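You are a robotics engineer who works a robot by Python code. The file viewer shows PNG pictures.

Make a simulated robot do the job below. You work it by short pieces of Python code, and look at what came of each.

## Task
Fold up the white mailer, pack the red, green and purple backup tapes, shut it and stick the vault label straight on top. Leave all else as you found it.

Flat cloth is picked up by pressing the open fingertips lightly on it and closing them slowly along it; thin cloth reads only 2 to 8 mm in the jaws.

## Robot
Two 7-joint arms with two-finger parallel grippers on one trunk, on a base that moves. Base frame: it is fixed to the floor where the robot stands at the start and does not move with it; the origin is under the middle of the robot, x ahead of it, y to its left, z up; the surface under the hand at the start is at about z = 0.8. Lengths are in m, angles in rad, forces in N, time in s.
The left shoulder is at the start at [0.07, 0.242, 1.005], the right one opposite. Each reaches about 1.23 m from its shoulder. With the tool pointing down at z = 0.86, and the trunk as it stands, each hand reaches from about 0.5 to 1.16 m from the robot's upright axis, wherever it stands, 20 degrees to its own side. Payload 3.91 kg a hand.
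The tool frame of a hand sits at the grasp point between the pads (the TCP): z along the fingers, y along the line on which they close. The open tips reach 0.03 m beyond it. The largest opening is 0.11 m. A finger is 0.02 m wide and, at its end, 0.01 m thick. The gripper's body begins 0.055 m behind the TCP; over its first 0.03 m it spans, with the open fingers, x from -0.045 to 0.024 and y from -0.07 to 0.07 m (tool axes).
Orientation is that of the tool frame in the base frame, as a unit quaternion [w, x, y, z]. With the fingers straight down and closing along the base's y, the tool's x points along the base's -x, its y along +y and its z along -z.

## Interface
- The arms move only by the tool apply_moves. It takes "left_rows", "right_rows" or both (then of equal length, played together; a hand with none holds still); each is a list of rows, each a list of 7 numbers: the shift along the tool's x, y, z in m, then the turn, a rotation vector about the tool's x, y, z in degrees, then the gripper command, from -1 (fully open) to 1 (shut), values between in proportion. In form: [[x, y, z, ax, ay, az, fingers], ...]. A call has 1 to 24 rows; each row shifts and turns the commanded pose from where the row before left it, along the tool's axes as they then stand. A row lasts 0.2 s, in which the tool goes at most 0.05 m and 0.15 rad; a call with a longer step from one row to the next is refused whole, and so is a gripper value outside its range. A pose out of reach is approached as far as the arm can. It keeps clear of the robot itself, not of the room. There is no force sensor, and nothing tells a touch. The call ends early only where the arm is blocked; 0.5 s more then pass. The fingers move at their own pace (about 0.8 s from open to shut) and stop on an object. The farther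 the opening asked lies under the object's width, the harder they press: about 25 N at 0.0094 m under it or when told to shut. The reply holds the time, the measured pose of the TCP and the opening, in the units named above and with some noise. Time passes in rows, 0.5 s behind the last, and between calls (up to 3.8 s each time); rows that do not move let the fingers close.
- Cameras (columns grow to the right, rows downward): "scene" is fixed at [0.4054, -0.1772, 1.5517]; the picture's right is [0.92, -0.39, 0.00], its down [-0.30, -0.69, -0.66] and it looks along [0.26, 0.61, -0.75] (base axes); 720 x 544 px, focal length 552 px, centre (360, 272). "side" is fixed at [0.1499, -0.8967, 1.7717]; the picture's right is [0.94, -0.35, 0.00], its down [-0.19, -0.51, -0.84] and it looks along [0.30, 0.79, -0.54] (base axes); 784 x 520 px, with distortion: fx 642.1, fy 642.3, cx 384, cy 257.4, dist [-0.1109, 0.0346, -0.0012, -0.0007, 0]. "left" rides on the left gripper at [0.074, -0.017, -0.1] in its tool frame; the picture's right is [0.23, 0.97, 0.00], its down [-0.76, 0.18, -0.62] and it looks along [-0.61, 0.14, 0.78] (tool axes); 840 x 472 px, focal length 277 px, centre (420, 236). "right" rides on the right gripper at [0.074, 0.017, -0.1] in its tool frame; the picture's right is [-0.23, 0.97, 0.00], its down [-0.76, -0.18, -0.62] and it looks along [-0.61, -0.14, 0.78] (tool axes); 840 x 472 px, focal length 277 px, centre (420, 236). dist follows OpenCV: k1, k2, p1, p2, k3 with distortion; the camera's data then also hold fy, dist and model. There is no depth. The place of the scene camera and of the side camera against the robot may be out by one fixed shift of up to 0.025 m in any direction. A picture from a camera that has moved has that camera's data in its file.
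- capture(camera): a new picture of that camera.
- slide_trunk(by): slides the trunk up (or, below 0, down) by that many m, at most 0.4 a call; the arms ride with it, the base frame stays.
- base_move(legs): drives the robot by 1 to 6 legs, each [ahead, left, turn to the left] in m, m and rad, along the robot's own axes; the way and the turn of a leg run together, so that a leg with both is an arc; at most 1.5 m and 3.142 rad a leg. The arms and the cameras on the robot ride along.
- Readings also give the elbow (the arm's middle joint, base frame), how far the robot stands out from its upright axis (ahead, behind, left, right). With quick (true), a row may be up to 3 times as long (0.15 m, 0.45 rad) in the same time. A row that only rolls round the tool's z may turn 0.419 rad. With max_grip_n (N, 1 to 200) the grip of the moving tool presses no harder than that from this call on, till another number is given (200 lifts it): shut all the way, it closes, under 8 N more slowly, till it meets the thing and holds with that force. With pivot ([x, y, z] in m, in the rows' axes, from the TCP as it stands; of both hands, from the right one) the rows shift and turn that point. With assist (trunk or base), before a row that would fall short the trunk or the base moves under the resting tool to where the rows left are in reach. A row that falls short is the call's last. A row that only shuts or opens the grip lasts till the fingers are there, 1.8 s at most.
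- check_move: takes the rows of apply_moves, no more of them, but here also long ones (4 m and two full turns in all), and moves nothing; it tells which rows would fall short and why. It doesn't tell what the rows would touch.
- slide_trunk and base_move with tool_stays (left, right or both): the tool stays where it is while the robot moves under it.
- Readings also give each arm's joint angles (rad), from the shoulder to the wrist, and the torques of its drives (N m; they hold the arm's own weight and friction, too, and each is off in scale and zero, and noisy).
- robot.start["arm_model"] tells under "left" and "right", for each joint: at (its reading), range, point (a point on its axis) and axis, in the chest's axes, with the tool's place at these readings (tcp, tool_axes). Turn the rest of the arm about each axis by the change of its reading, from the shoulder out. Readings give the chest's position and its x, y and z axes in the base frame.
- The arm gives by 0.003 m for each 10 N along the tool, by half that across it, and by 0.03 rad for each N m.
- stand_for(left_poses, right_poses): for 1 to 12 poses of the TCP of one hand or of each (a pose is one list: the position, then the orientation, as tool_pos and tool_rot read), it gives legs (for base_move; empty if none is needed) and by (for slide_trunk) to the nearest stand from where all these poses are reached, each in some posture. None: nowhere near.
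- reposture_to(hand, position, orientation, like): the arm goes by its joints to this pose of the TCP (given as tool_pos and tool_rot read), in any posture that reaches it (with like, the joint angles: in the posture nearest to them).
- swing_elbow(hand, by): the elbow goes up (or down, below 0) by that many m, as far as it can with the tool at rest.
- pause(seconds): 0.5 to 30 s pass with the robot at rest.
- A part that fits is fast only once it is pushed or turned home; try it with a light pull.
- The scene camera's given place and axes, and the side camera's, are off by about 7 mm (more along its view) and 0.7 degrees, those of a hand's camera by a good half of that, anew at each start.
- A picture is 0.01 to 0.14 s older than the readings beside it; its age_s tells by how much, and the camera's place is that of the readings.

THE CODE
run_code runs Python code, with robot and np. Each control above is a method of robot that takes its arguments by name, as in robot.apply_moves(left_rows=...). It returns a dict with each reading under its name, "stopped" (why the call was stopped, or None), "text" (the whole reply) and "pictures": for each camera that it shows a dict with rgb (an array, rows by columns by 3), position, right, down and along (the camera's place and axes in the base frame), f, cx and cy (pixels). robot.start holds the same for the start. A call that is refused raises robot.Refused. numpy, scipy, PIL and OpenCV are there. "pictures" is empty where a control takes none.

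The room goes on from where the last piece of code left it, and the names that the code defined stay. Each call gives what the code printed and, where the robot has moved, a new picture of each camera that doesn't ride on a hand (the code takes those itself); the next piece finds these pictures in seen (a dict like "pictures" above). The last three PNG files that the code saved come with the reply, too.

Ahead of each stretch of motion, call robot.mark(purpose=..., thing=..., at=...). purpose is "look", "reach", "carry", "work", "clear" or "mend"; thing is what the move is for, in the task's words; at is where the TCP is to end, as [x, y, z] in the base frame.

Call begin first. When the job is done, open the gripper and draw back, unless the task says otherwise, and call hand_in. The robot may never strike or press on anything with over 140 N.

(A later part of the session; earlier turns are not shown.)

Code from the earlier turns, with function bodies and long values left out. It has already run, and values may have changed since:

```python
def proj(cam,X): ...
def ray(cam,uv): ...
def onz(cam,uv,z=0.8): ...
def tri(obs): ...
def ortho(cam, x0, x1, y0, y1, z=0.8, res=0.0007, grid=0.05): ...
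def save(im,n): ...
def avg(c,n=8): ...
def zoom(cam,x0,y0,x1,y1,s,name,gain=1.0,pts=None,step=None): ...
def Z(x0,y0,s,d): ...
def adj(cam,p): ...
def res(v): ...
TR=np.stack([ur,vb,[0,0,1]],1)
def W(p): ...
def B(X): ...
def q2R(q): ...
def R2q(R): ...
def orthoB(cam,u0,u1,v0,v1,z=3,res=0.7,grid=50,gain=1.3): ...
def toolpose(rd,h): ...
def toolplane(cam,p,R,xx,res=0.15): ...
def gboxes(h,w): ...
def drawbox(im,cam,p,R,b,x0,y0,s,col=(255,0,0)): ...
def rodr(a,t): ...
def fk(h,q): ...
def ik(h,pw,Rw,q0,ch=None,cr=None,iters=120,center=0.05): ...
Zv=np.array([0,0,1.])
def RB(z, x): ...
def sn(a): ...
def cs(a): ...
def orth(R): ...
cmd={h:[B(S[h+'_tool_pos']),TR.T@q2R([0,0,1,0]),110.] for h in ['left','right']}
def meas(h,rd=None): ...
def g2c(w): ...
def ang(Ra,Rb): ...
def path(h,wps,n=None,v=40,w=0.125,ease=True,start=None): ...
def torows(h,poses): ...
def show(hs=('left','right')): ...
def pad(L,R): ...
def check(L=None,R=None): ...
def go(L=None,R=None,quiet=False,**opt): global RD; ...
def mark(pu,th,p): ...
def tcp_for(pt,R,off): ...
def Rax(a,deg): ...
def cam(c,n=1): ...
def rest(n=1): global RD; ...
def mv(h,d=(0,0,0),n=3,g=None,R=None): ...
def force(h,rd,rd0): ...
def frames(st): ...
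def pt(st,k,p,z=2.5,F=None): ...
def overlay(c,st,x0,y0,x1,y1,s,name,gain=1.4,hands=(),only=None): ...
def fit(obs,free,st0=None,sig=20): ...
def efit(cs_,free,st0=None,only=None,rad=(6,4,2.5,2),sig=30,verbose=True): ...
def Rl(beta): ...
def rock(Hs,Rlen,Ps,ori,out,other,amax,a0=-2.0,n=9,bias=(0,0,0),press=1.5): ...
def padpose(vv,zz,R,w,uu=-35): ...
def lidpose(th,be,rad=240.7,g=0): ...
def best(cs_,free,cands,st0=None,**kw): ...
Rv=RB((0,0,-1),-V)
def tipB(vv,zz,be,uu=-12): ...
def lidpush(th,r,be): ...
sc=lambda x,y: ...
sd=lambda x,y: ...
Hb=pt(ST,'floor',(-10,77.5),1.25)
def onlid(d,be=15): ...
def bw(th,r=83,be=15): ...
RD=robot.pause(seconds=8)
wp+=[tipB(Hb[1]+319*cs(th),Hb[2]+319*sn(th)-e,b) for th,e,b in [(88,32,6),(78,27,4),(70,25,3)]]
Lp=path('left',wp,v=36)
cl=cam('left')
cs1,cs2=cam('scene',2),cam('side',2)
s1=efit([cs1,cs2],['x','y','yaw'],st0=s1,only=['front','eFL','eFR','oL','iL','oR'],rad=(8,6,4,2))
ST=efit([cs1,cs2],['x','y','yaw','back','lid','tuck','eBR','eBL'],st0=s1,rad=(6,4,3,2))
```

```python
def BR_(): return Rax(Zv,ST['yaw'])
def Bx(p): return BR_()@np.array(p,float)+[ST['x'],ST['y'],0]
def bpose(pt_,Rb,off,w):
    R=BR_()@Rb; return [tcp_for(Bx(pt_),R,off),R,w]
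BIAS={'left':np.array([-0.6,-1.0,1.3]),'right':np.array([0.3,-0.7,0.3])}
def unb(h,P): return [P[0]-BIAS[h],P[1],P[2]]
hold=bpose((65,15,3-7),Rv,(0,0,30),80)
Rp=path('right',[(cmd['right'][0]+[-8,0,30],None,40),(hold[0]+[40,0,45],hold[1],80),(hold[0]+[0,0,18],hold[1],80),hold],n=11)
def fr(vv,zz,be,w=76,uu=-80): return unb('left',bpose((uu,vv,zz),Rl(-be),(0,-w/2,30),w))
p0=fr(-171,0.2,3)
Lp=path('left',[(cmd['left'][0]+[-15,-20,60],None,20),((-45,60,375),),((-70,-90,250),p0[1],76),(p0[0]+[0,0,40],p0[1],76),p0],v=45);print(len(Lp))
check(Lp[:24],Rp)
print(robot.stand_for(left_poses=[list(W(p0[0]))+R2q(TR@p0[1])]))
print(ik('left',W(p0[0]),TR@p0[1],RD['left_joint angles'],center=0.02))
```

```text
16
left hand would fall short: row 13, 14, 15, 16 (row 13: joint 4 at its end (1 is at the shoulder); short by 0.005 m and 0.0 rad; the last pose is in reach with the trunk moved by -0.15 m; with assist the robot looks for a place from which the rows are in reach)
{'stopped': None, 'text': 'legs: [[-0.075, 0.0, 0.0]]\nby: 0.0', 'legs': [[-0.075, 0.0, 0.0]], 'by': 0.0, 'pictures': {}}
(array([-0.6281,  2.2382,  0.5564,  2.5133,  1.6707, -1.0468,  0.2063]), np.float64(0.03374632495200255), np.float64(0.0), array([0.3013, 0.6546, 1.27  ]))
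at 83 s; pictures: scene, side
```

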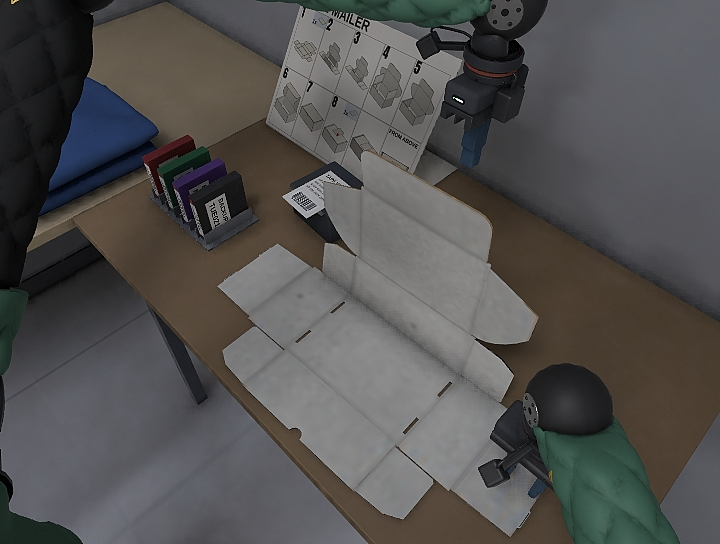

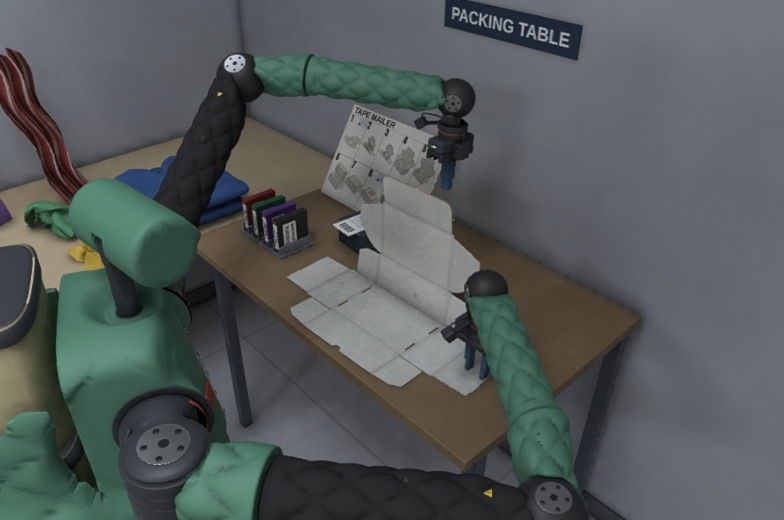

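```python
Rp=path('right',[(cmd['right'][0]+[-8,0,30],None,40),(hold[0]+[40,0,40],hold[1],80),(hold[0]+[0,0,32],hold[1],80)],n=13)
Lp=path('left',[(cmd['left'][0]+[-15,-20,62],None,20),((-45,70,378),),((-70,-50,290),p0[1],76),((-75,-75,200),p0[1],76)],n=13)
r=check(Lp,Rp)
assert 'every row' in r['text']
mark('reach','white mailer',Lp[-1][0])
go(Lp,Rp)
RD=robot.base_move(legs=[[-0.04,0,0.372]],tool_stays='both');print(RD['text']);show()
```

```text
every row is in reach
t 86.4
left at [-76.3 -76.  202.2] err [-1.34 -1.03  2.2 ] rot err [ 0.12 -0.15  0.04] w 76.3 q [-0.44  2.15  0.75  2.36  2.04 -1.35 -0.07] elbow [-564. -192.  484.]
right at [63.6  6.4 57.4] err [ 1.35 -1.45 -0.6 ] rot err [ 0.04  0.23 -0.13] w 80.4 q [ 1.6   0.23 -1.51  1.82 -1.54  1.63 -1.97] elbow [ 519. -209.  222.]
clock: 90.3
left_tool_pos: [0.5155, 0.2699, 1.0005]
left_tool_rot: [0.014, 0.547, 0.837, 0.021]
left_width: 0.0763
left_joint angles: [-0.822, 2.555, 1.112, 2.084, 2.056, -1.286, -0.234]
left_joint torques: [35.05, 7.47, 16.17, -8.81, 0.16, 0.41, -0.29]
left_elbow: [0.1736, 0.6243, 1.3119]
right_tool_pos: [0.6418, 0.1696, 0.8574]
right_tool_rot: [0.0, -0.207, 0.978, 0.0]
right_width: 0.0804
right_joint angles: [1.583, 0.668, -1.489, 1.96, -1.536, 1.646, -1.897]
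right_joint torques: [44.08, 2.29, 14.29, 0.88, 0.27, -0.09, -0.13]
right_elbow: [0.6416, -0.332, 1.0119]
trunk travel left (down, up): [-0.449, 0.491]
robot x, y, heading: [-0.0415, -0.0089, 0.368]
stands out: [0.752, 0.27, 0.605, 0.63]
chest position: [-0.0312, -0.0042, 1.0029]
chest axes: [[0.9321, 0.362, -0.0095], [-0.362, 0.9322, 0.0002], [0.009, 0.0032, 1.0]]
left at [-73.4 -75.9 200.5] err [ 1.61 -0.9   0.5 ] rot err [-0.11 -0.03 -0.11] w 76.3 q [-0.82  2.56  1.11  2.08  2.06 -1.29 -0.23] elbow [-528. -266.  512.]
right at [65.9  5.3 57.4] err [ 3.74 -2.49 -0.6 ] rot err [0.   0.   0.12] w 80.4 q [ 1.58  0.67 -1.49  1.96 -1.54  1.65 -1.9 ] elbow [ 533. -177.  212.]
at 90 s; pictures: scene, side
```

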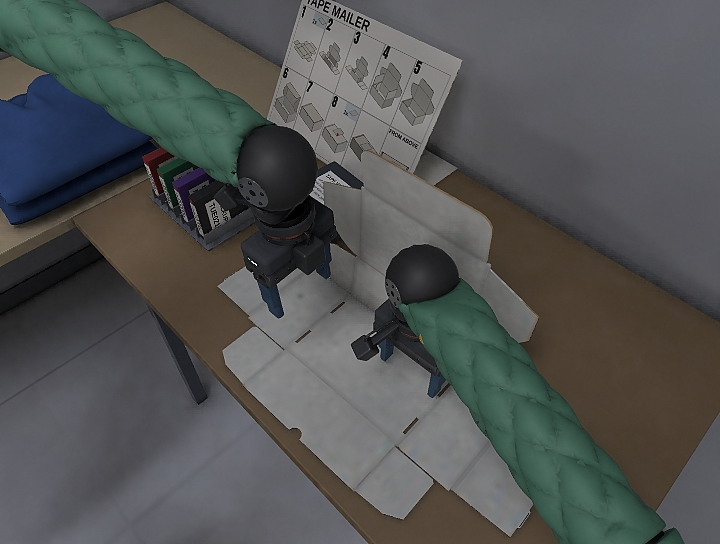

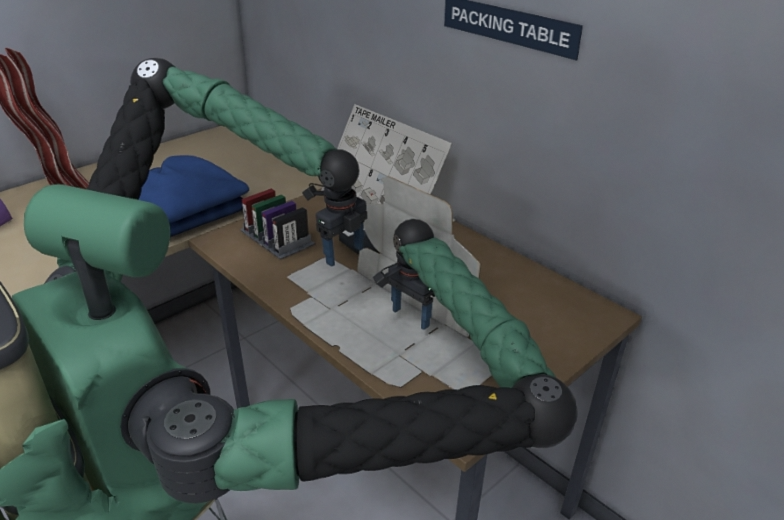

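```python
cmd['left'][0]=cmd['left'][0]+[2.3,0.3,-1.0];cmd['right'][0]=cmd['right'][0]+[3,-1.3,-0.5]
p0=fr(-171.5,0.0,3)
Lp=path('left',[(p0[0]+[0,5,50],),(p0[0]+[0,0,4],)],n=7);Rp=path('right',[hold],n=7)
r=check(Lp,Rp)
assert 'every row' in r['text']
mark('reach','white mailer',p0[0])
go(Lp,Rp)
cl=cam('left');cr=cam('right');cs1,cs2=cam('scene',2),cam('side',2)
ST=efit([cs1,cs2],['x','y','yaw','back','lid','tuck'])
overlay(cl,ST,200,40,680,320,3,'z2.png',hands=('left',))
overlay(cs1,ST,200,220,520,500,4,'z1.png',hands=('left','right'))
overlay(cr,ST,100,0,780,320,2,'z3.png',hands=('right',))
```

```text
every row is in reach
t 92.7
left at [ -77.4 -149.2   35.3] err [-1.84 -1.82  0.65] rot err [-0.11 -0.03 -0.11] w 76.3 q [-1.01  2.56  1.03  2.3   1.74 -1.13  0.04] elbow [-528. -217.  440.]
right at [63.7  7.3 32.9] err [ 1.49 -0.54  6.9 ] rot err [-0.02 -0.11  0.12] w 80.5 q [ 1.56  0.66 -1.51  1.96 -1.57  1.62 -1.9 ] elbow [ 531. -174.  198.]
{'x': -3.1, 'y': -9.8, 'yaw': 2.5, 'back': 81.2, 'lid': 5.9, 'tuck': 10.5} [256, 309] med 0.3
at 93 s; pictures: scene, side, z2.png, z1.png, z3.png
```

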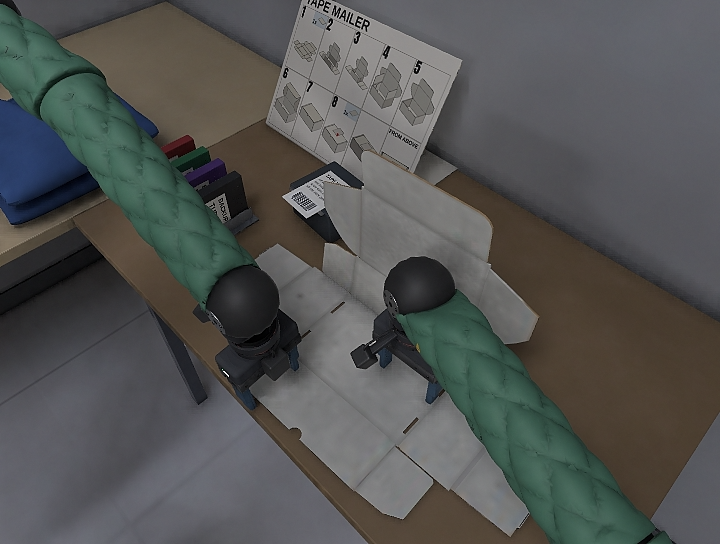

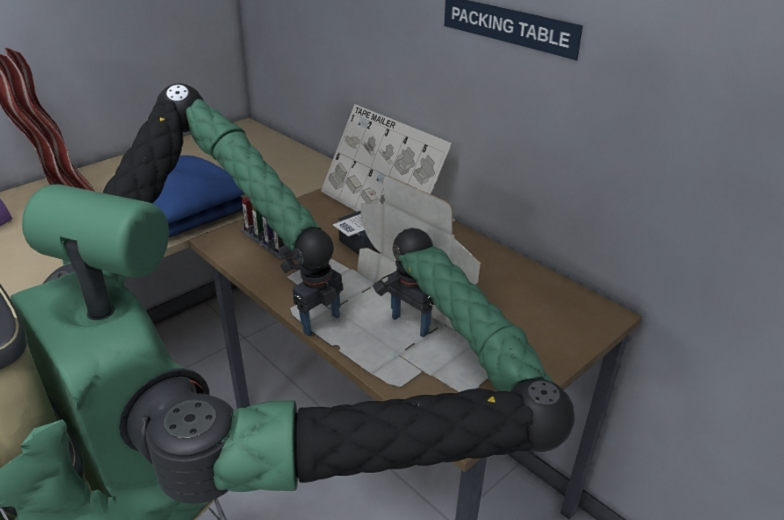

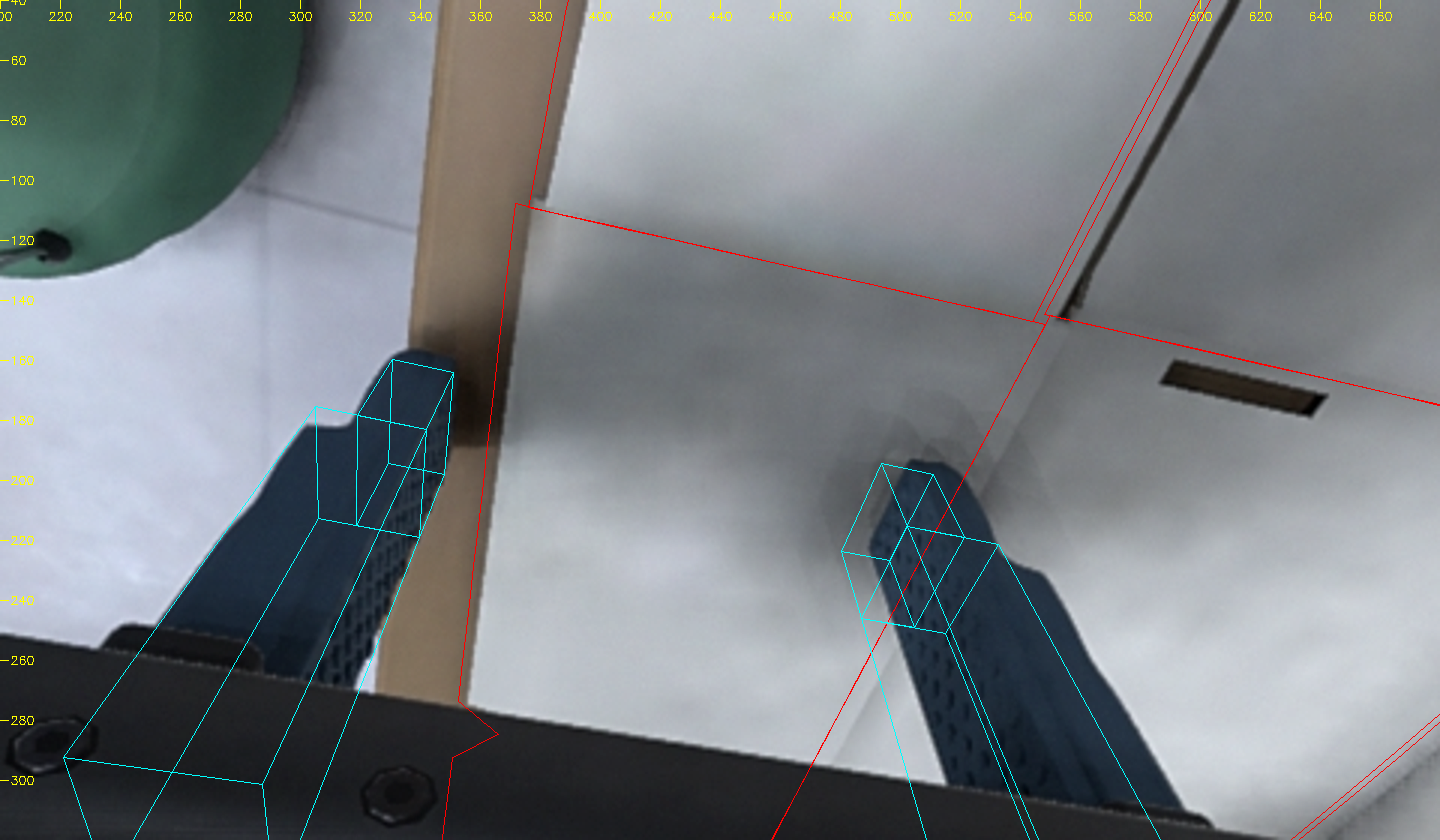

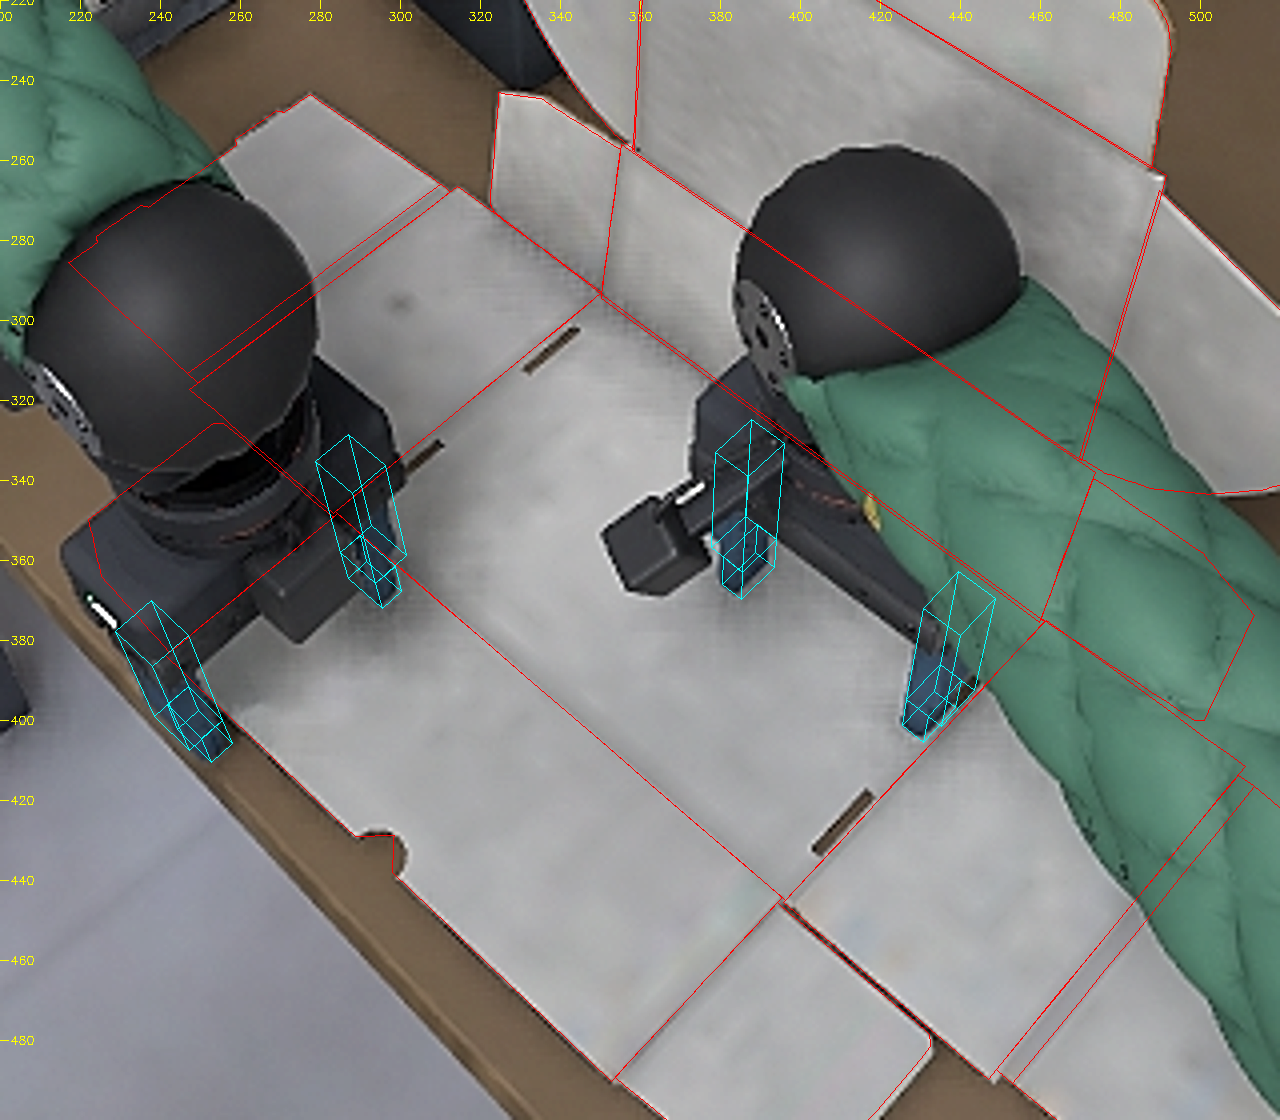

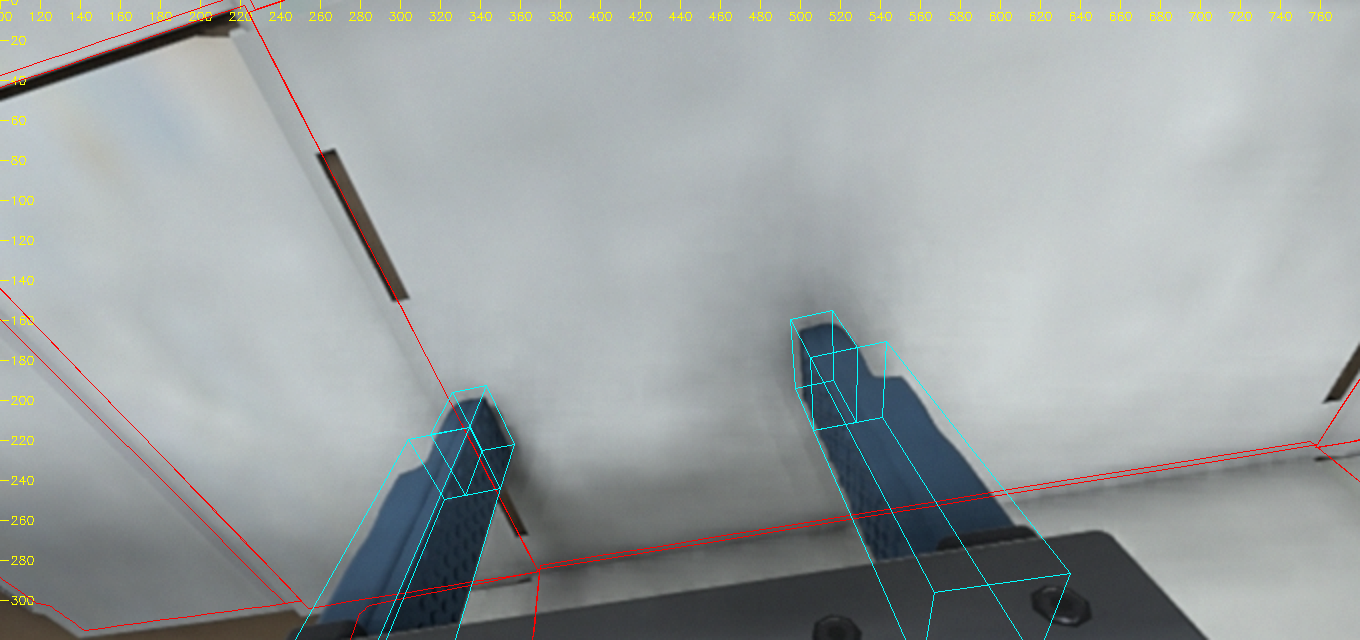

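```python
Hf=-74.5
def farc(ph,r,e=0,be=3,w=76): return fr(Hf-r*cs(ph)-1.0*sn(ph),1.5+r*sn(ph)-1.0*cs(ph)-e,be,w)
Lp=[fr(-169,0.2,3),fr(-163,0.1,3),fr(-157.5,0.2,3)]+[farc(p,83) for p in (2,6,12,19,27,35,43,51,58,64,68)]
r=check(Lp)
assert 'every row' in r['text']
mark('work','white mailer',Lp[-1][0])
go(Lp)
cl=cam('left');cs1,cs2=cam('scene'),cam('side')
zoom(cl,200,40,680,320,3,'z2.png',1.4);zoom(cs1,200,220,520,530,4,'z1.png',1.4)
```

```text
every row is in reach
t 96.0
left at [-82.4 -84.  112.5] err [-2.97 -1.7   3.77] rot err [-0.11 -0.03 -0.09] w 76.3 q [-0.95  2.53  1.09  2.15  1.89 -1.22 -0.15] elbow [-539. -232.  459.]
right at [63.6  7.9 31.7] err [1.39 0.03 5.7 ] rot err [ 0.23 -0.04 -0.01] w 79.8 q [ 1.56  0.66 -1.51  1.96 -1.57  1.62 -1.9 ] elbow [ 531. -174.  198.]
at 96 s; pictures: scene, side, z2.png, z1.png
```

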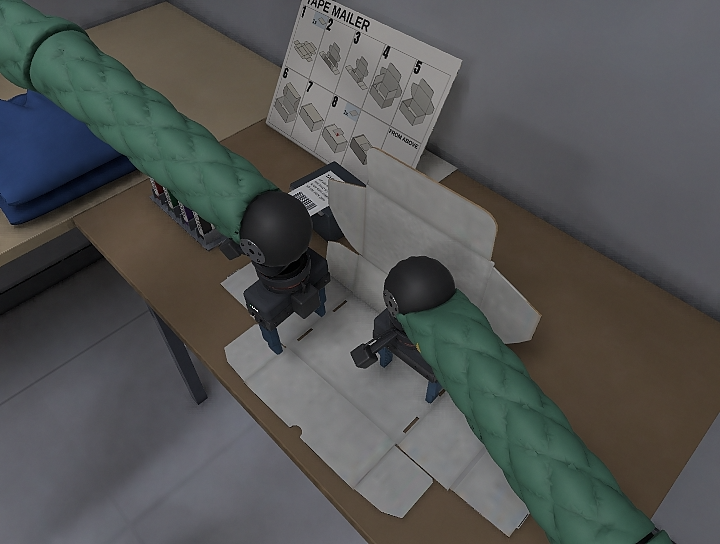

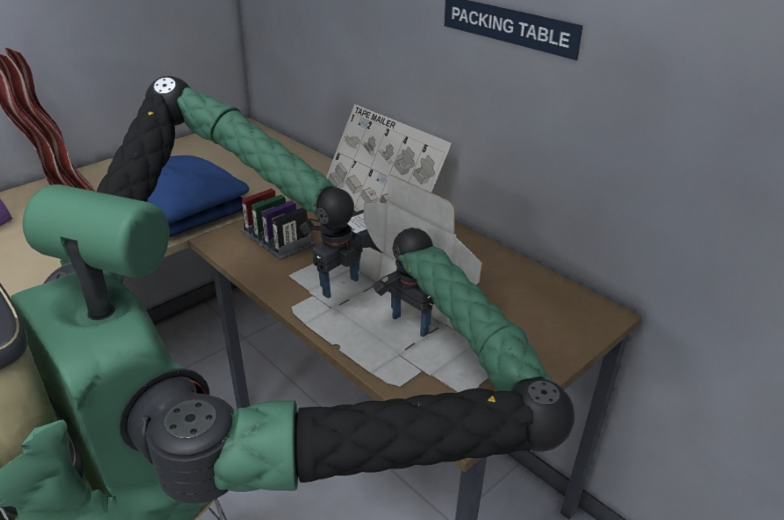

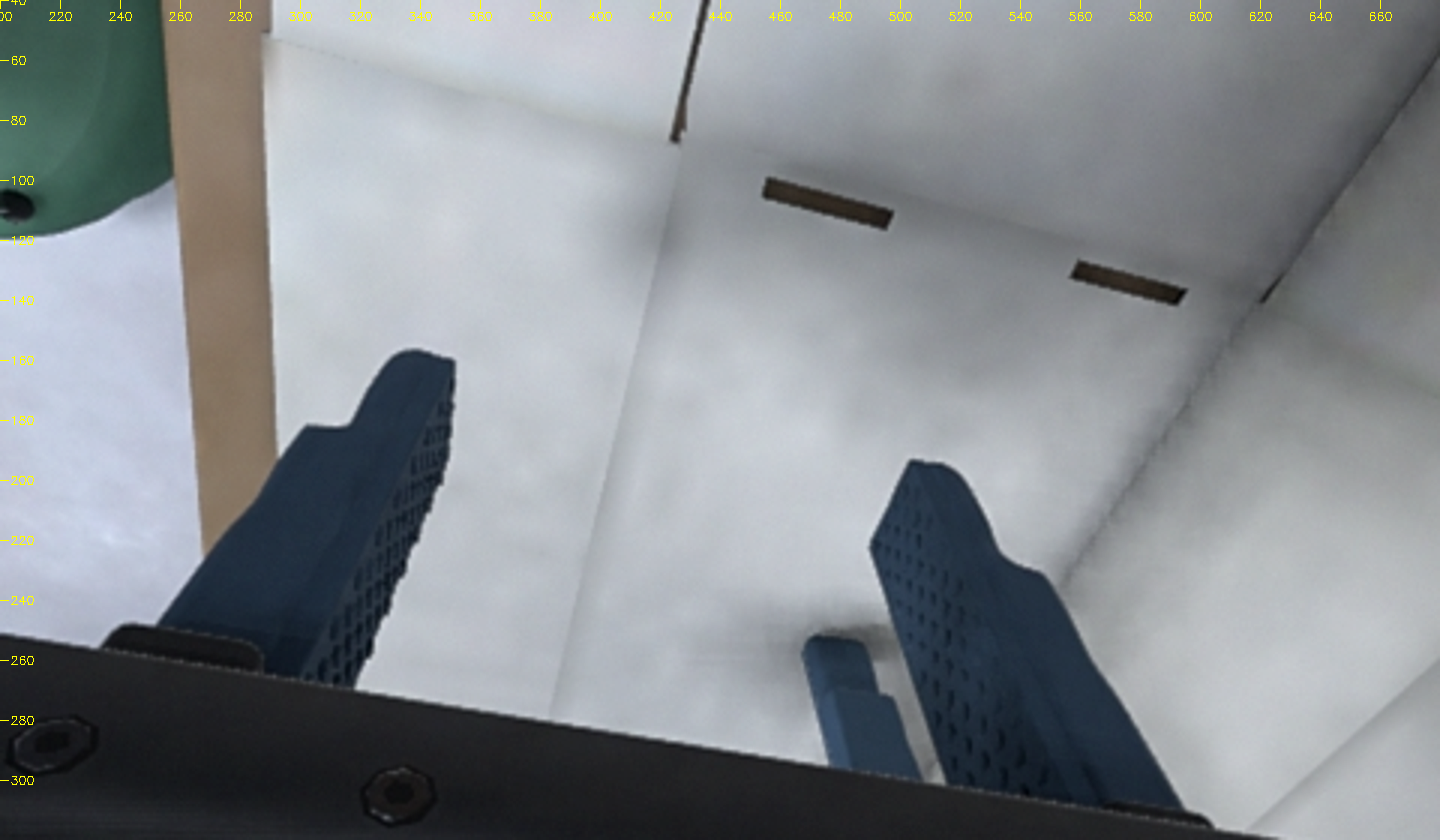

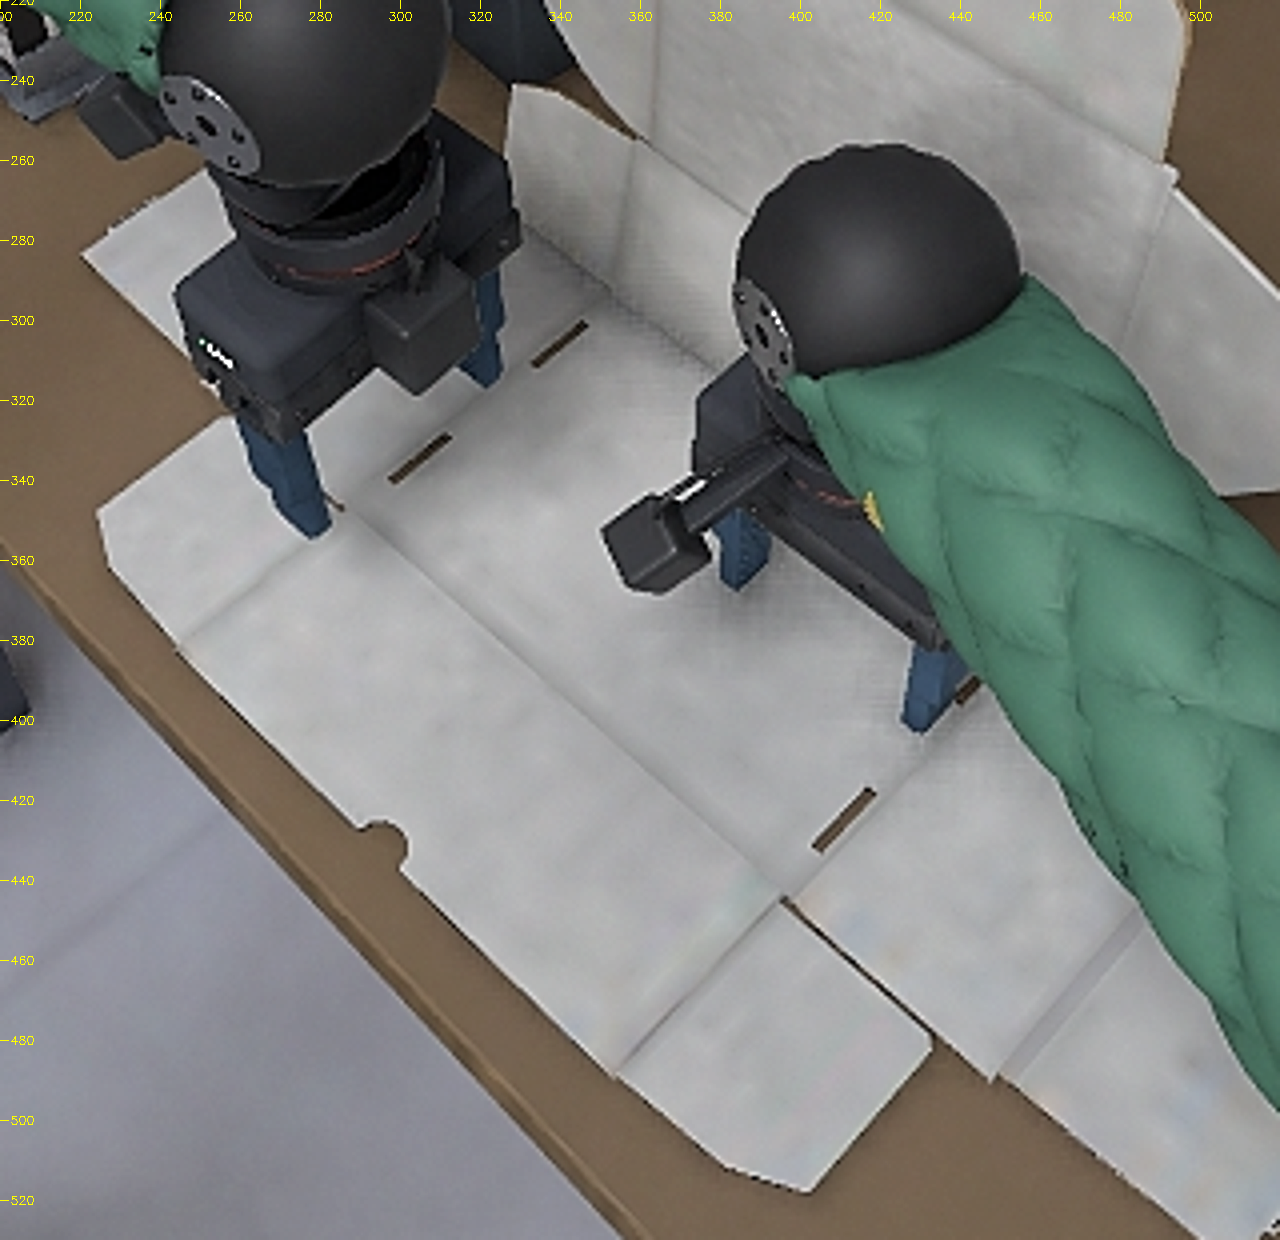

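```python
cs1,cs2=cam('scene',2),cam('side',2)
s1=dict(ST);s1.update(yaw=1.5,y=-7)
ST=efit([cs1,cs2],['x','y','yaw','back','lid','tuck','front'],st0=s1)
dy=-145-ST['y']
c0=cmd['right']
Rp=path('right',[(c0[0]+[0,0,2],Rax(Zv,-ST['yaw'])@c0[1])],n=2)
tgt=Rp[-1][0]+[0,dy,0]
mark('work','white mailer',tgt)
go(None,Rp,quiet=True)
def rides(RDa,RDb):
    for h in ('left','right'):
        cmd[h][0]=cmd[h][0]+meas(h,RDb)[0]-meas(h,RDa)[0]
        dyaw=np.degrees(RDb['robot x, y, heading'][2]-RDa['robot x, y, heading'][2]);cmd[h][1]=Rax(Zv,dyaw)@cmd[h][1]
RDa=RD
RD=robot.base_move(legs=[[dy/1000,0,0]]);print(RD['stopped'],RD['robot x, y, heading']);rides(RDa,RD);show()
cs1,cs2=cam('scene',2),cam('side',2)
s1=dict(ST);s1.update(yaw=0,y=-145,front=0)
ST=efit([cs1,cs2],['x','y','yaw','back','lid','tuck','front'],st0=s1,rad=(8,6,4,2.5,2))
overlay(cs1,ST,100,160,560,544,3,'z1.png',hands=('left','right'))
```

```text
{'x': -2.8, 'y': -7.2, 'yaw': 1.7, 'back': 79.8, 'lid': 6.7, 'tuck': 9.4, 'front': 0.0} [286, 307] med 0.45
stopped in leg 1: the robot was blocked; the commanded pose is now the measured one [-0.0654, -0.0182, 0.37]
left at [ -81.9 -107.4  109.7] err [-2.72 -1.58  3.57] rot err [-0.11 -0.03 -0.21] w 76.3 q [-0.95  2.53  1.09  2.16  1.89 -1.22 -0.15] elbow [-539. -261.  459.]
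right at [ 61.6 -16.   36.1] err [ 1.43 -0.41  3.8 ] rot err [0.47 0.03 0.21] w 80.5 q [ 1.56  0.66 -1.5   1.95 -1.57  1.62 -1.87] elbow [ 530. -199.  203.]
{'x': -5.6, 'y': -148.0, 'yaw': -2.1, 'back': 83.5, 'lid': 3.6, 'tuck': -2.3, 'front': 11.8} [96, 129] med 0.68
at 99 s; pictures: scene, side, z1.png
```

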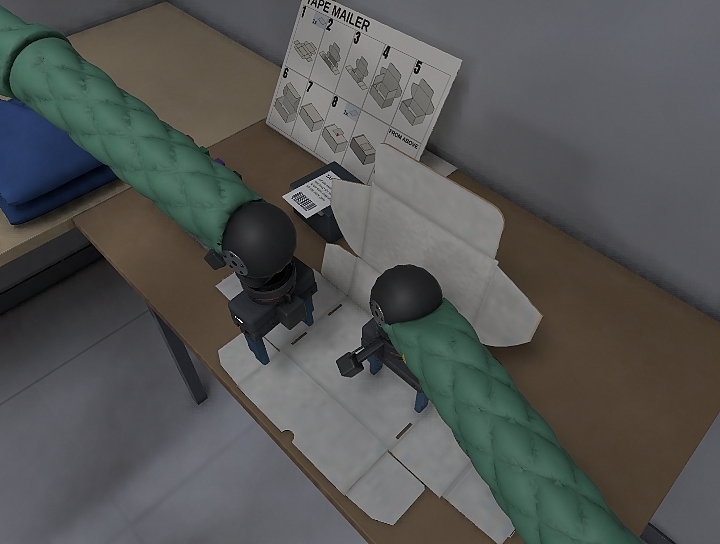

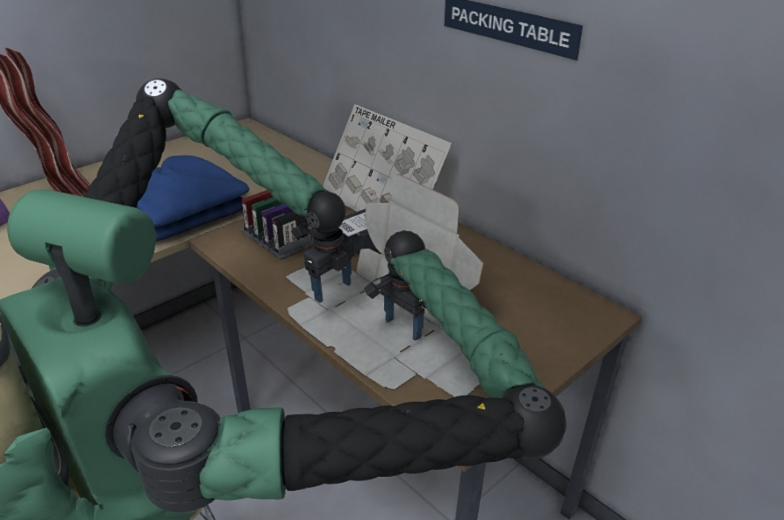

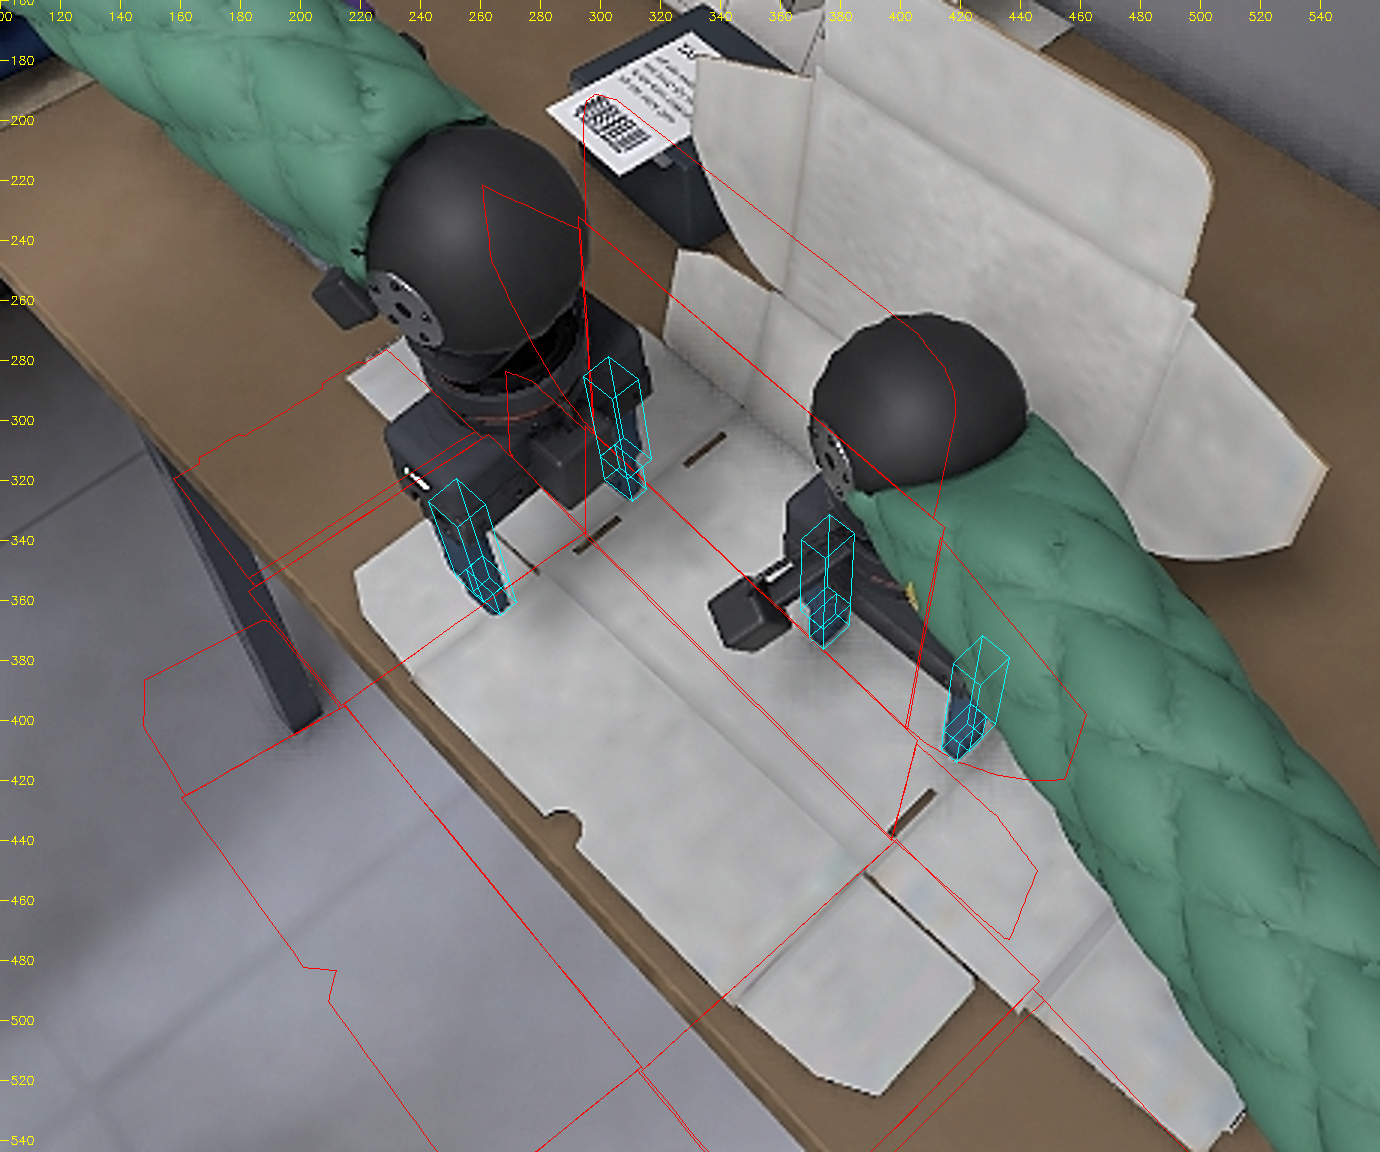

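```python
print(RD['text'])
cs1,cs2=cam('scene',2),cam('side',2)
s1=dict(ST);s1.update(yaw=0.7,y=-21,x=-3,front=0,back=76,lid=5,tuck=10)
ST=efit([cs1,cs2],['x','y','yaw','back','lid','tuck'],st0=s1,rad=(8,6,4,2.5,2))
overlay(cs1,ST,160,120,600,544,3,'z1.png',hands=('left','right'))
cl=cam('left');cr=cam('right')
save(np.clip(np.vstack([cl['rgb'],cr['rgb']])*1.5,0,255).astype(np.uint8),'z2.png')
zoom(cs2,0,150,400,520,3,'z3.png',1.5)
```

```text
clock: 98.6
left_tool_pos: [0.483, 0.2664, 0.9097]
left_tool_rot: [0.014, 0.547, 0.837, 0.021]
left_width: 0.0763
left_joint angles: [-0.951, 2.534, 1.091, 2.157, 1.89, -1.222, -0.147]
left_joint torques: [35.71, 6.6, 16.62, -7.08, 0.05, 0.33, -0.28]
left_elbow: [0.1739, 0.6361, 1.2587]
right_tool_pos: [0.6203, 0.1659, 0.8361]
right_tool_rot: [0.004, -0.194, 0.981, 0.001]
right_width: 0.0805
right_joint angles: [1.56, 0.661, -1.503, 1.953, -1.571, 1.625, -1.869]
right_joint torques: [43.91, 3.41, 13.9, 1.02, 0.33, -0.22, -0.14]
right_elbow: [0.6201, -0.3365, 1.0032]
trunk travel left (down, up): [-0.449, 0.491]
robot x, y, heading: [-0.0654, -0.0182, 0.37]
stands out: [0.755, 0.27, 0.616, 0.626]
chest position: [-0.0538, -0.0135, 1.0037]
chest axes: [[0.9322, 0.3619, -0.0097], [-0.3619, 0.9322, 0.0001], [0.009, 0.0034, 1.0]]
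stopped in leg 1: the robot was blocked; the commanded pose is now the measured one
{'x': -2.9, 'y': -19.8, 'yaw': 1.0, 'back': 75.2, 'lid': 5.4, 'tuck': 11.2} [279, 278] med 0.45
at 99 s; pictures: z1.png, z2.png, z3.png
```

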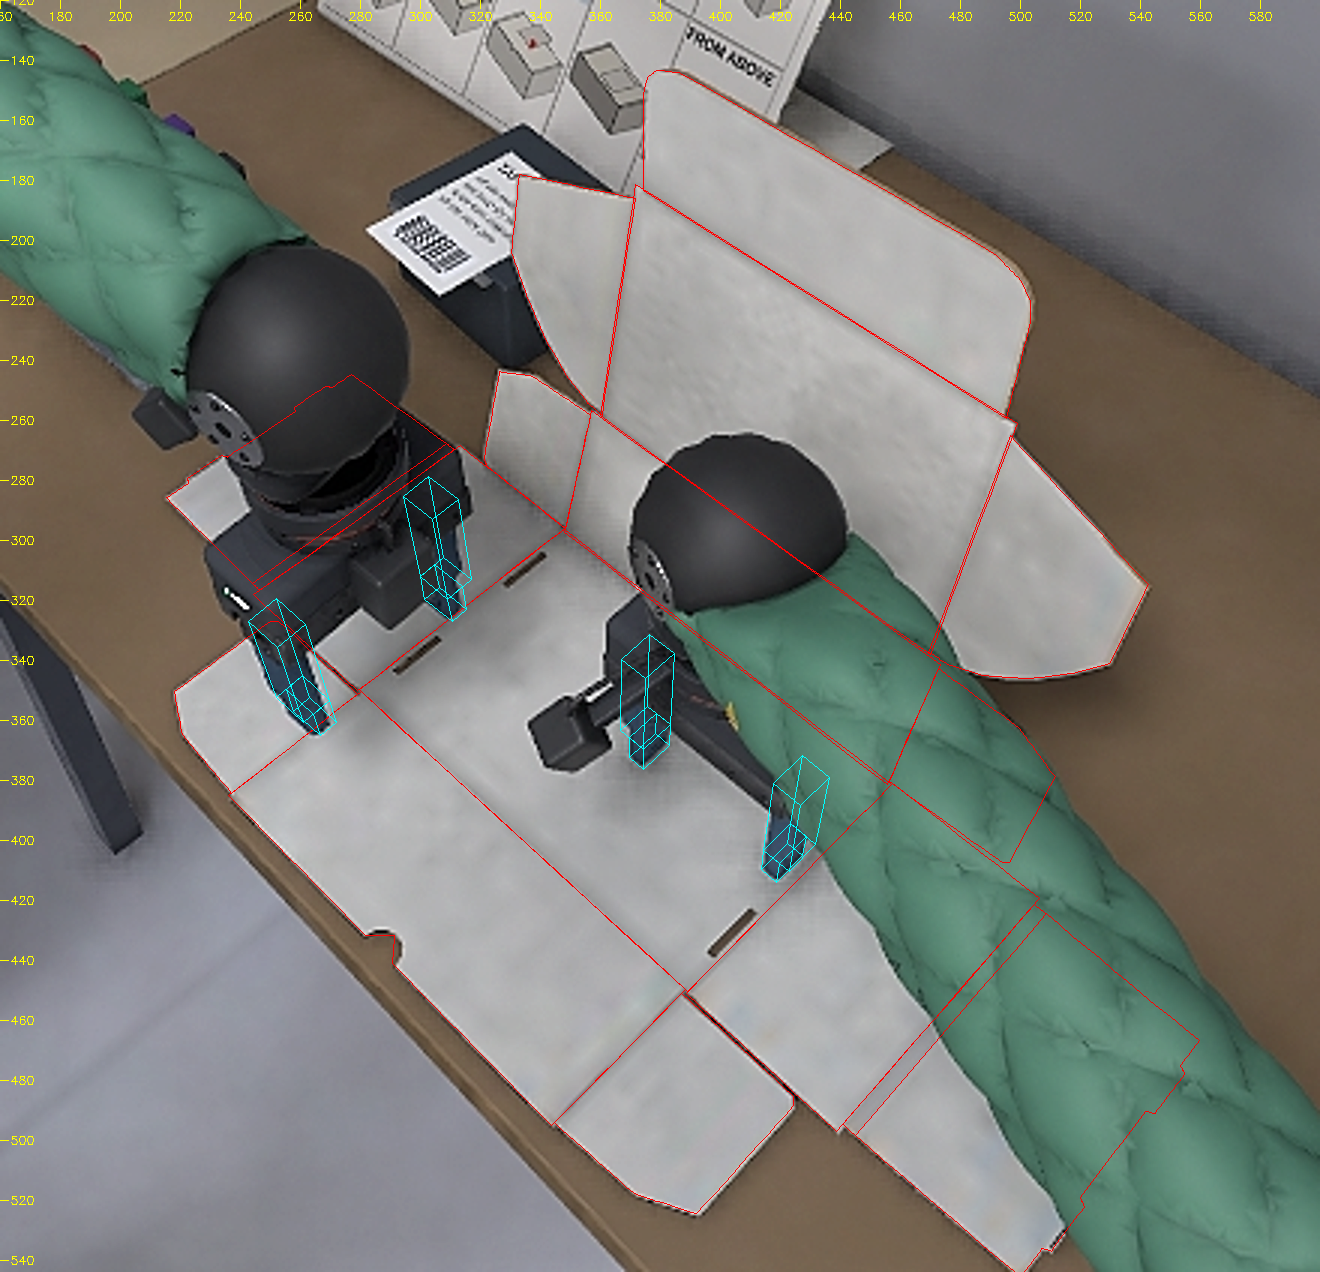

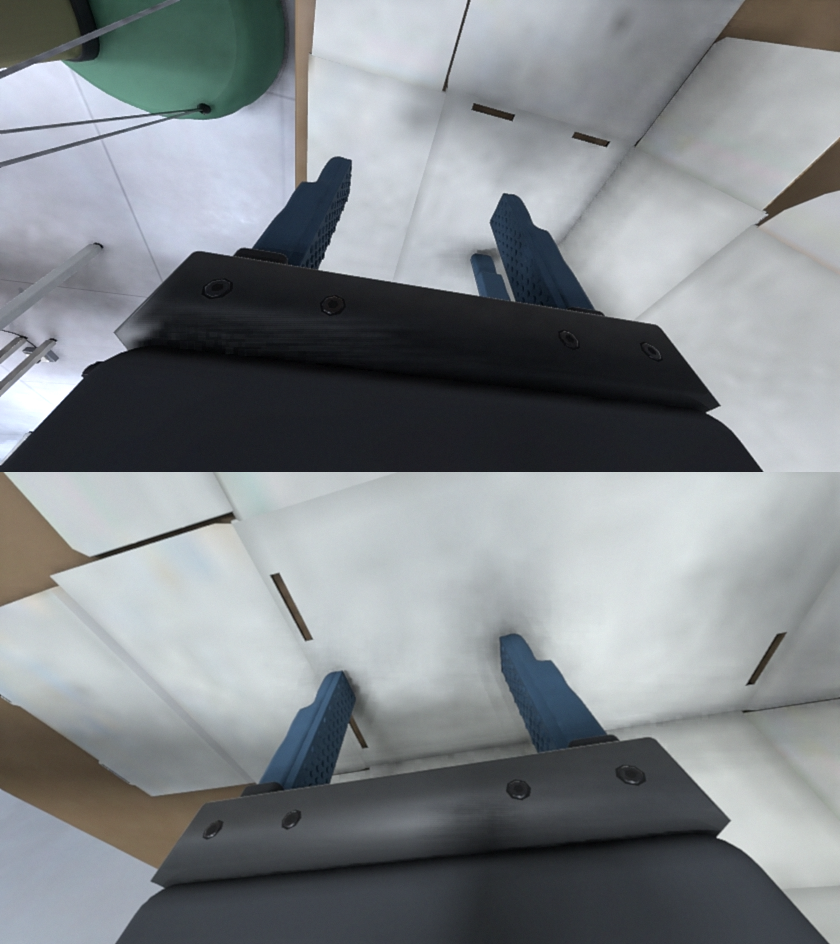

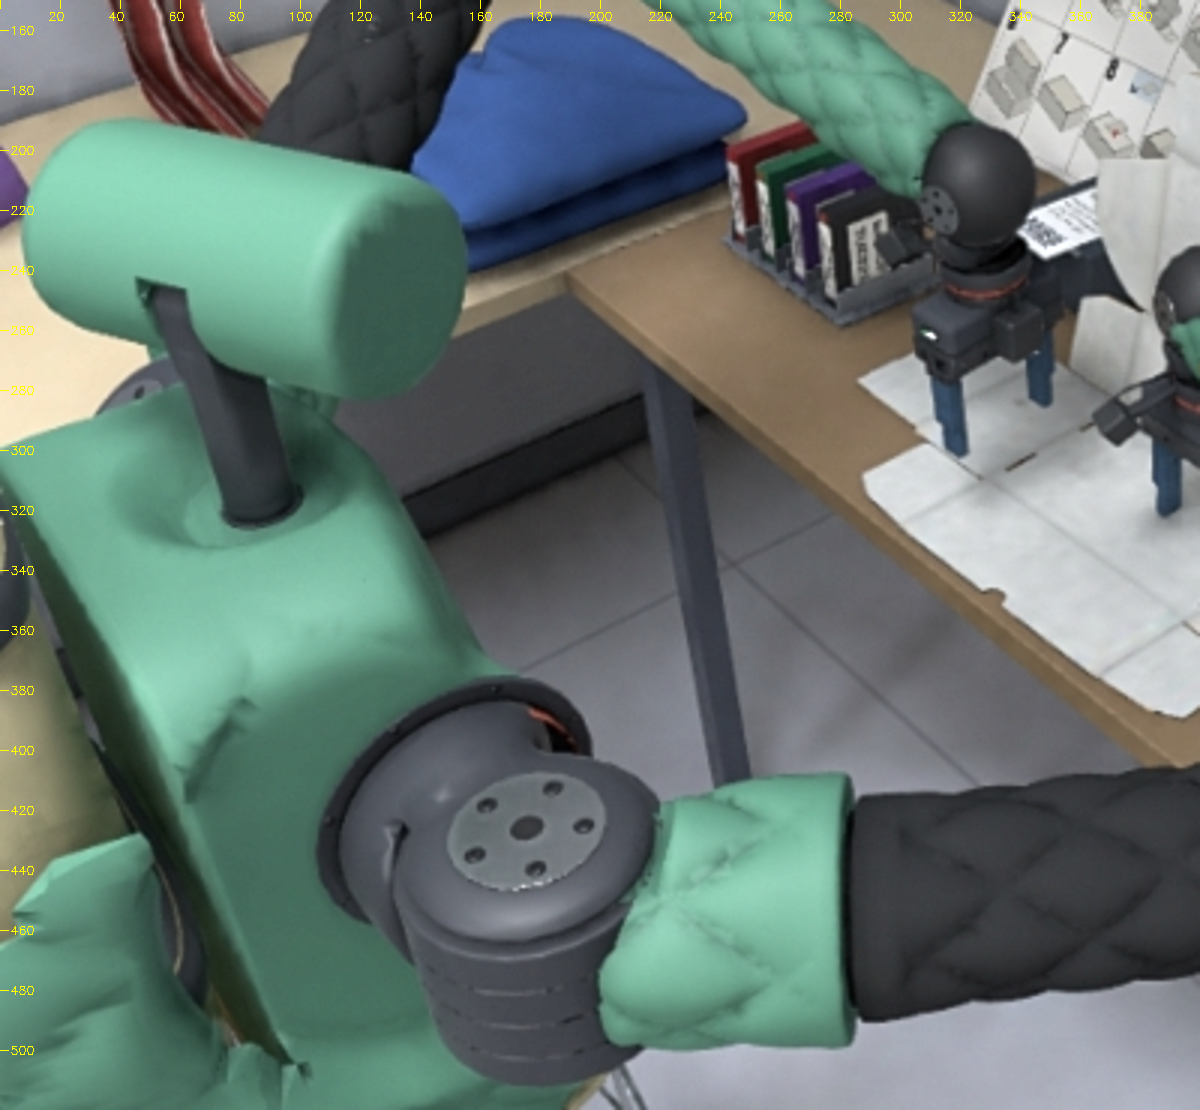

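```python
for h in cmd:
    p,R,w=meas(h);cmd[h][0]=p.copy();cmd[h][1]=R.copy()
c0=cmd['right'][0].copy();Rr=Rax(Zv,-0.5)@Rv
Rp=[[np.r_[c0[:2],31.5],cmd['right'][1],80],[np.r_[c0[:2],29],cmd['right'][1],80]]
Rp+=path('right',[(np.r_[c0[0],c0[1]-26,29],Rr)],n=6,start=Rp[-1])
Lp=path('left',[((-80,-190,85),Rl(0),0),((-80,-226,55),Rl(0),0)],n=8)
r=check(Lp,Rp)
check(Lp+[[np.array([-80,-226,8.]),Rl(0),0]])
assert 'every row' in r['text']
mark('work','white mailer',Rp[-1][0])
go(Lp,Rp)
cs1,cs2=cam('scene',2),cam('side',2);cl=cam('left')
o=best([cs1,cs2],['x','y','yaw'],[dict(y=y) for y in (-25,-35,-45)],only=['front','eFL','eFR','oL','iL','oR','iR'],rad=(6,4,2.5,2))
zoom(cl,200,40,680,320,3,'z2.png',1.4)
```

```text
every row is in reach
every row is in reach
t 101.2
left at [ -81.6 -228.    53.6] err [-1.61 -2.   -1.4 ] rot err [-0.16  0.03 -0.12] w 0.0 q [-0.97  2.54  1.06  2.39  1.82 -1.14  0.04] elbow [-538. -258.  451.]
right at [ 61.2 -39.6  31.7] err [-0.39  2.43  2.7 ] rot err [ 0.34 -0.06 -0.07] w 80.3 q [ 1.56  0.68 -1.5   2.01 -1.57  1.63 -1.8 ] elbow [ 536. -203.  198.]
{'x': -2.0, 'y': -37.4, 'yaw': -0.4} [162, 129] med 0.35
{'x': -2.0, 'y': -37.4, 'yaw': -0.4} [163, 129] med 0.46
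{'x': -2.0, 'y': -37.4, 'yaw': -0.4} [163, 129] med 0.31
at 101 s; pictures: scene, side, z2.png
```

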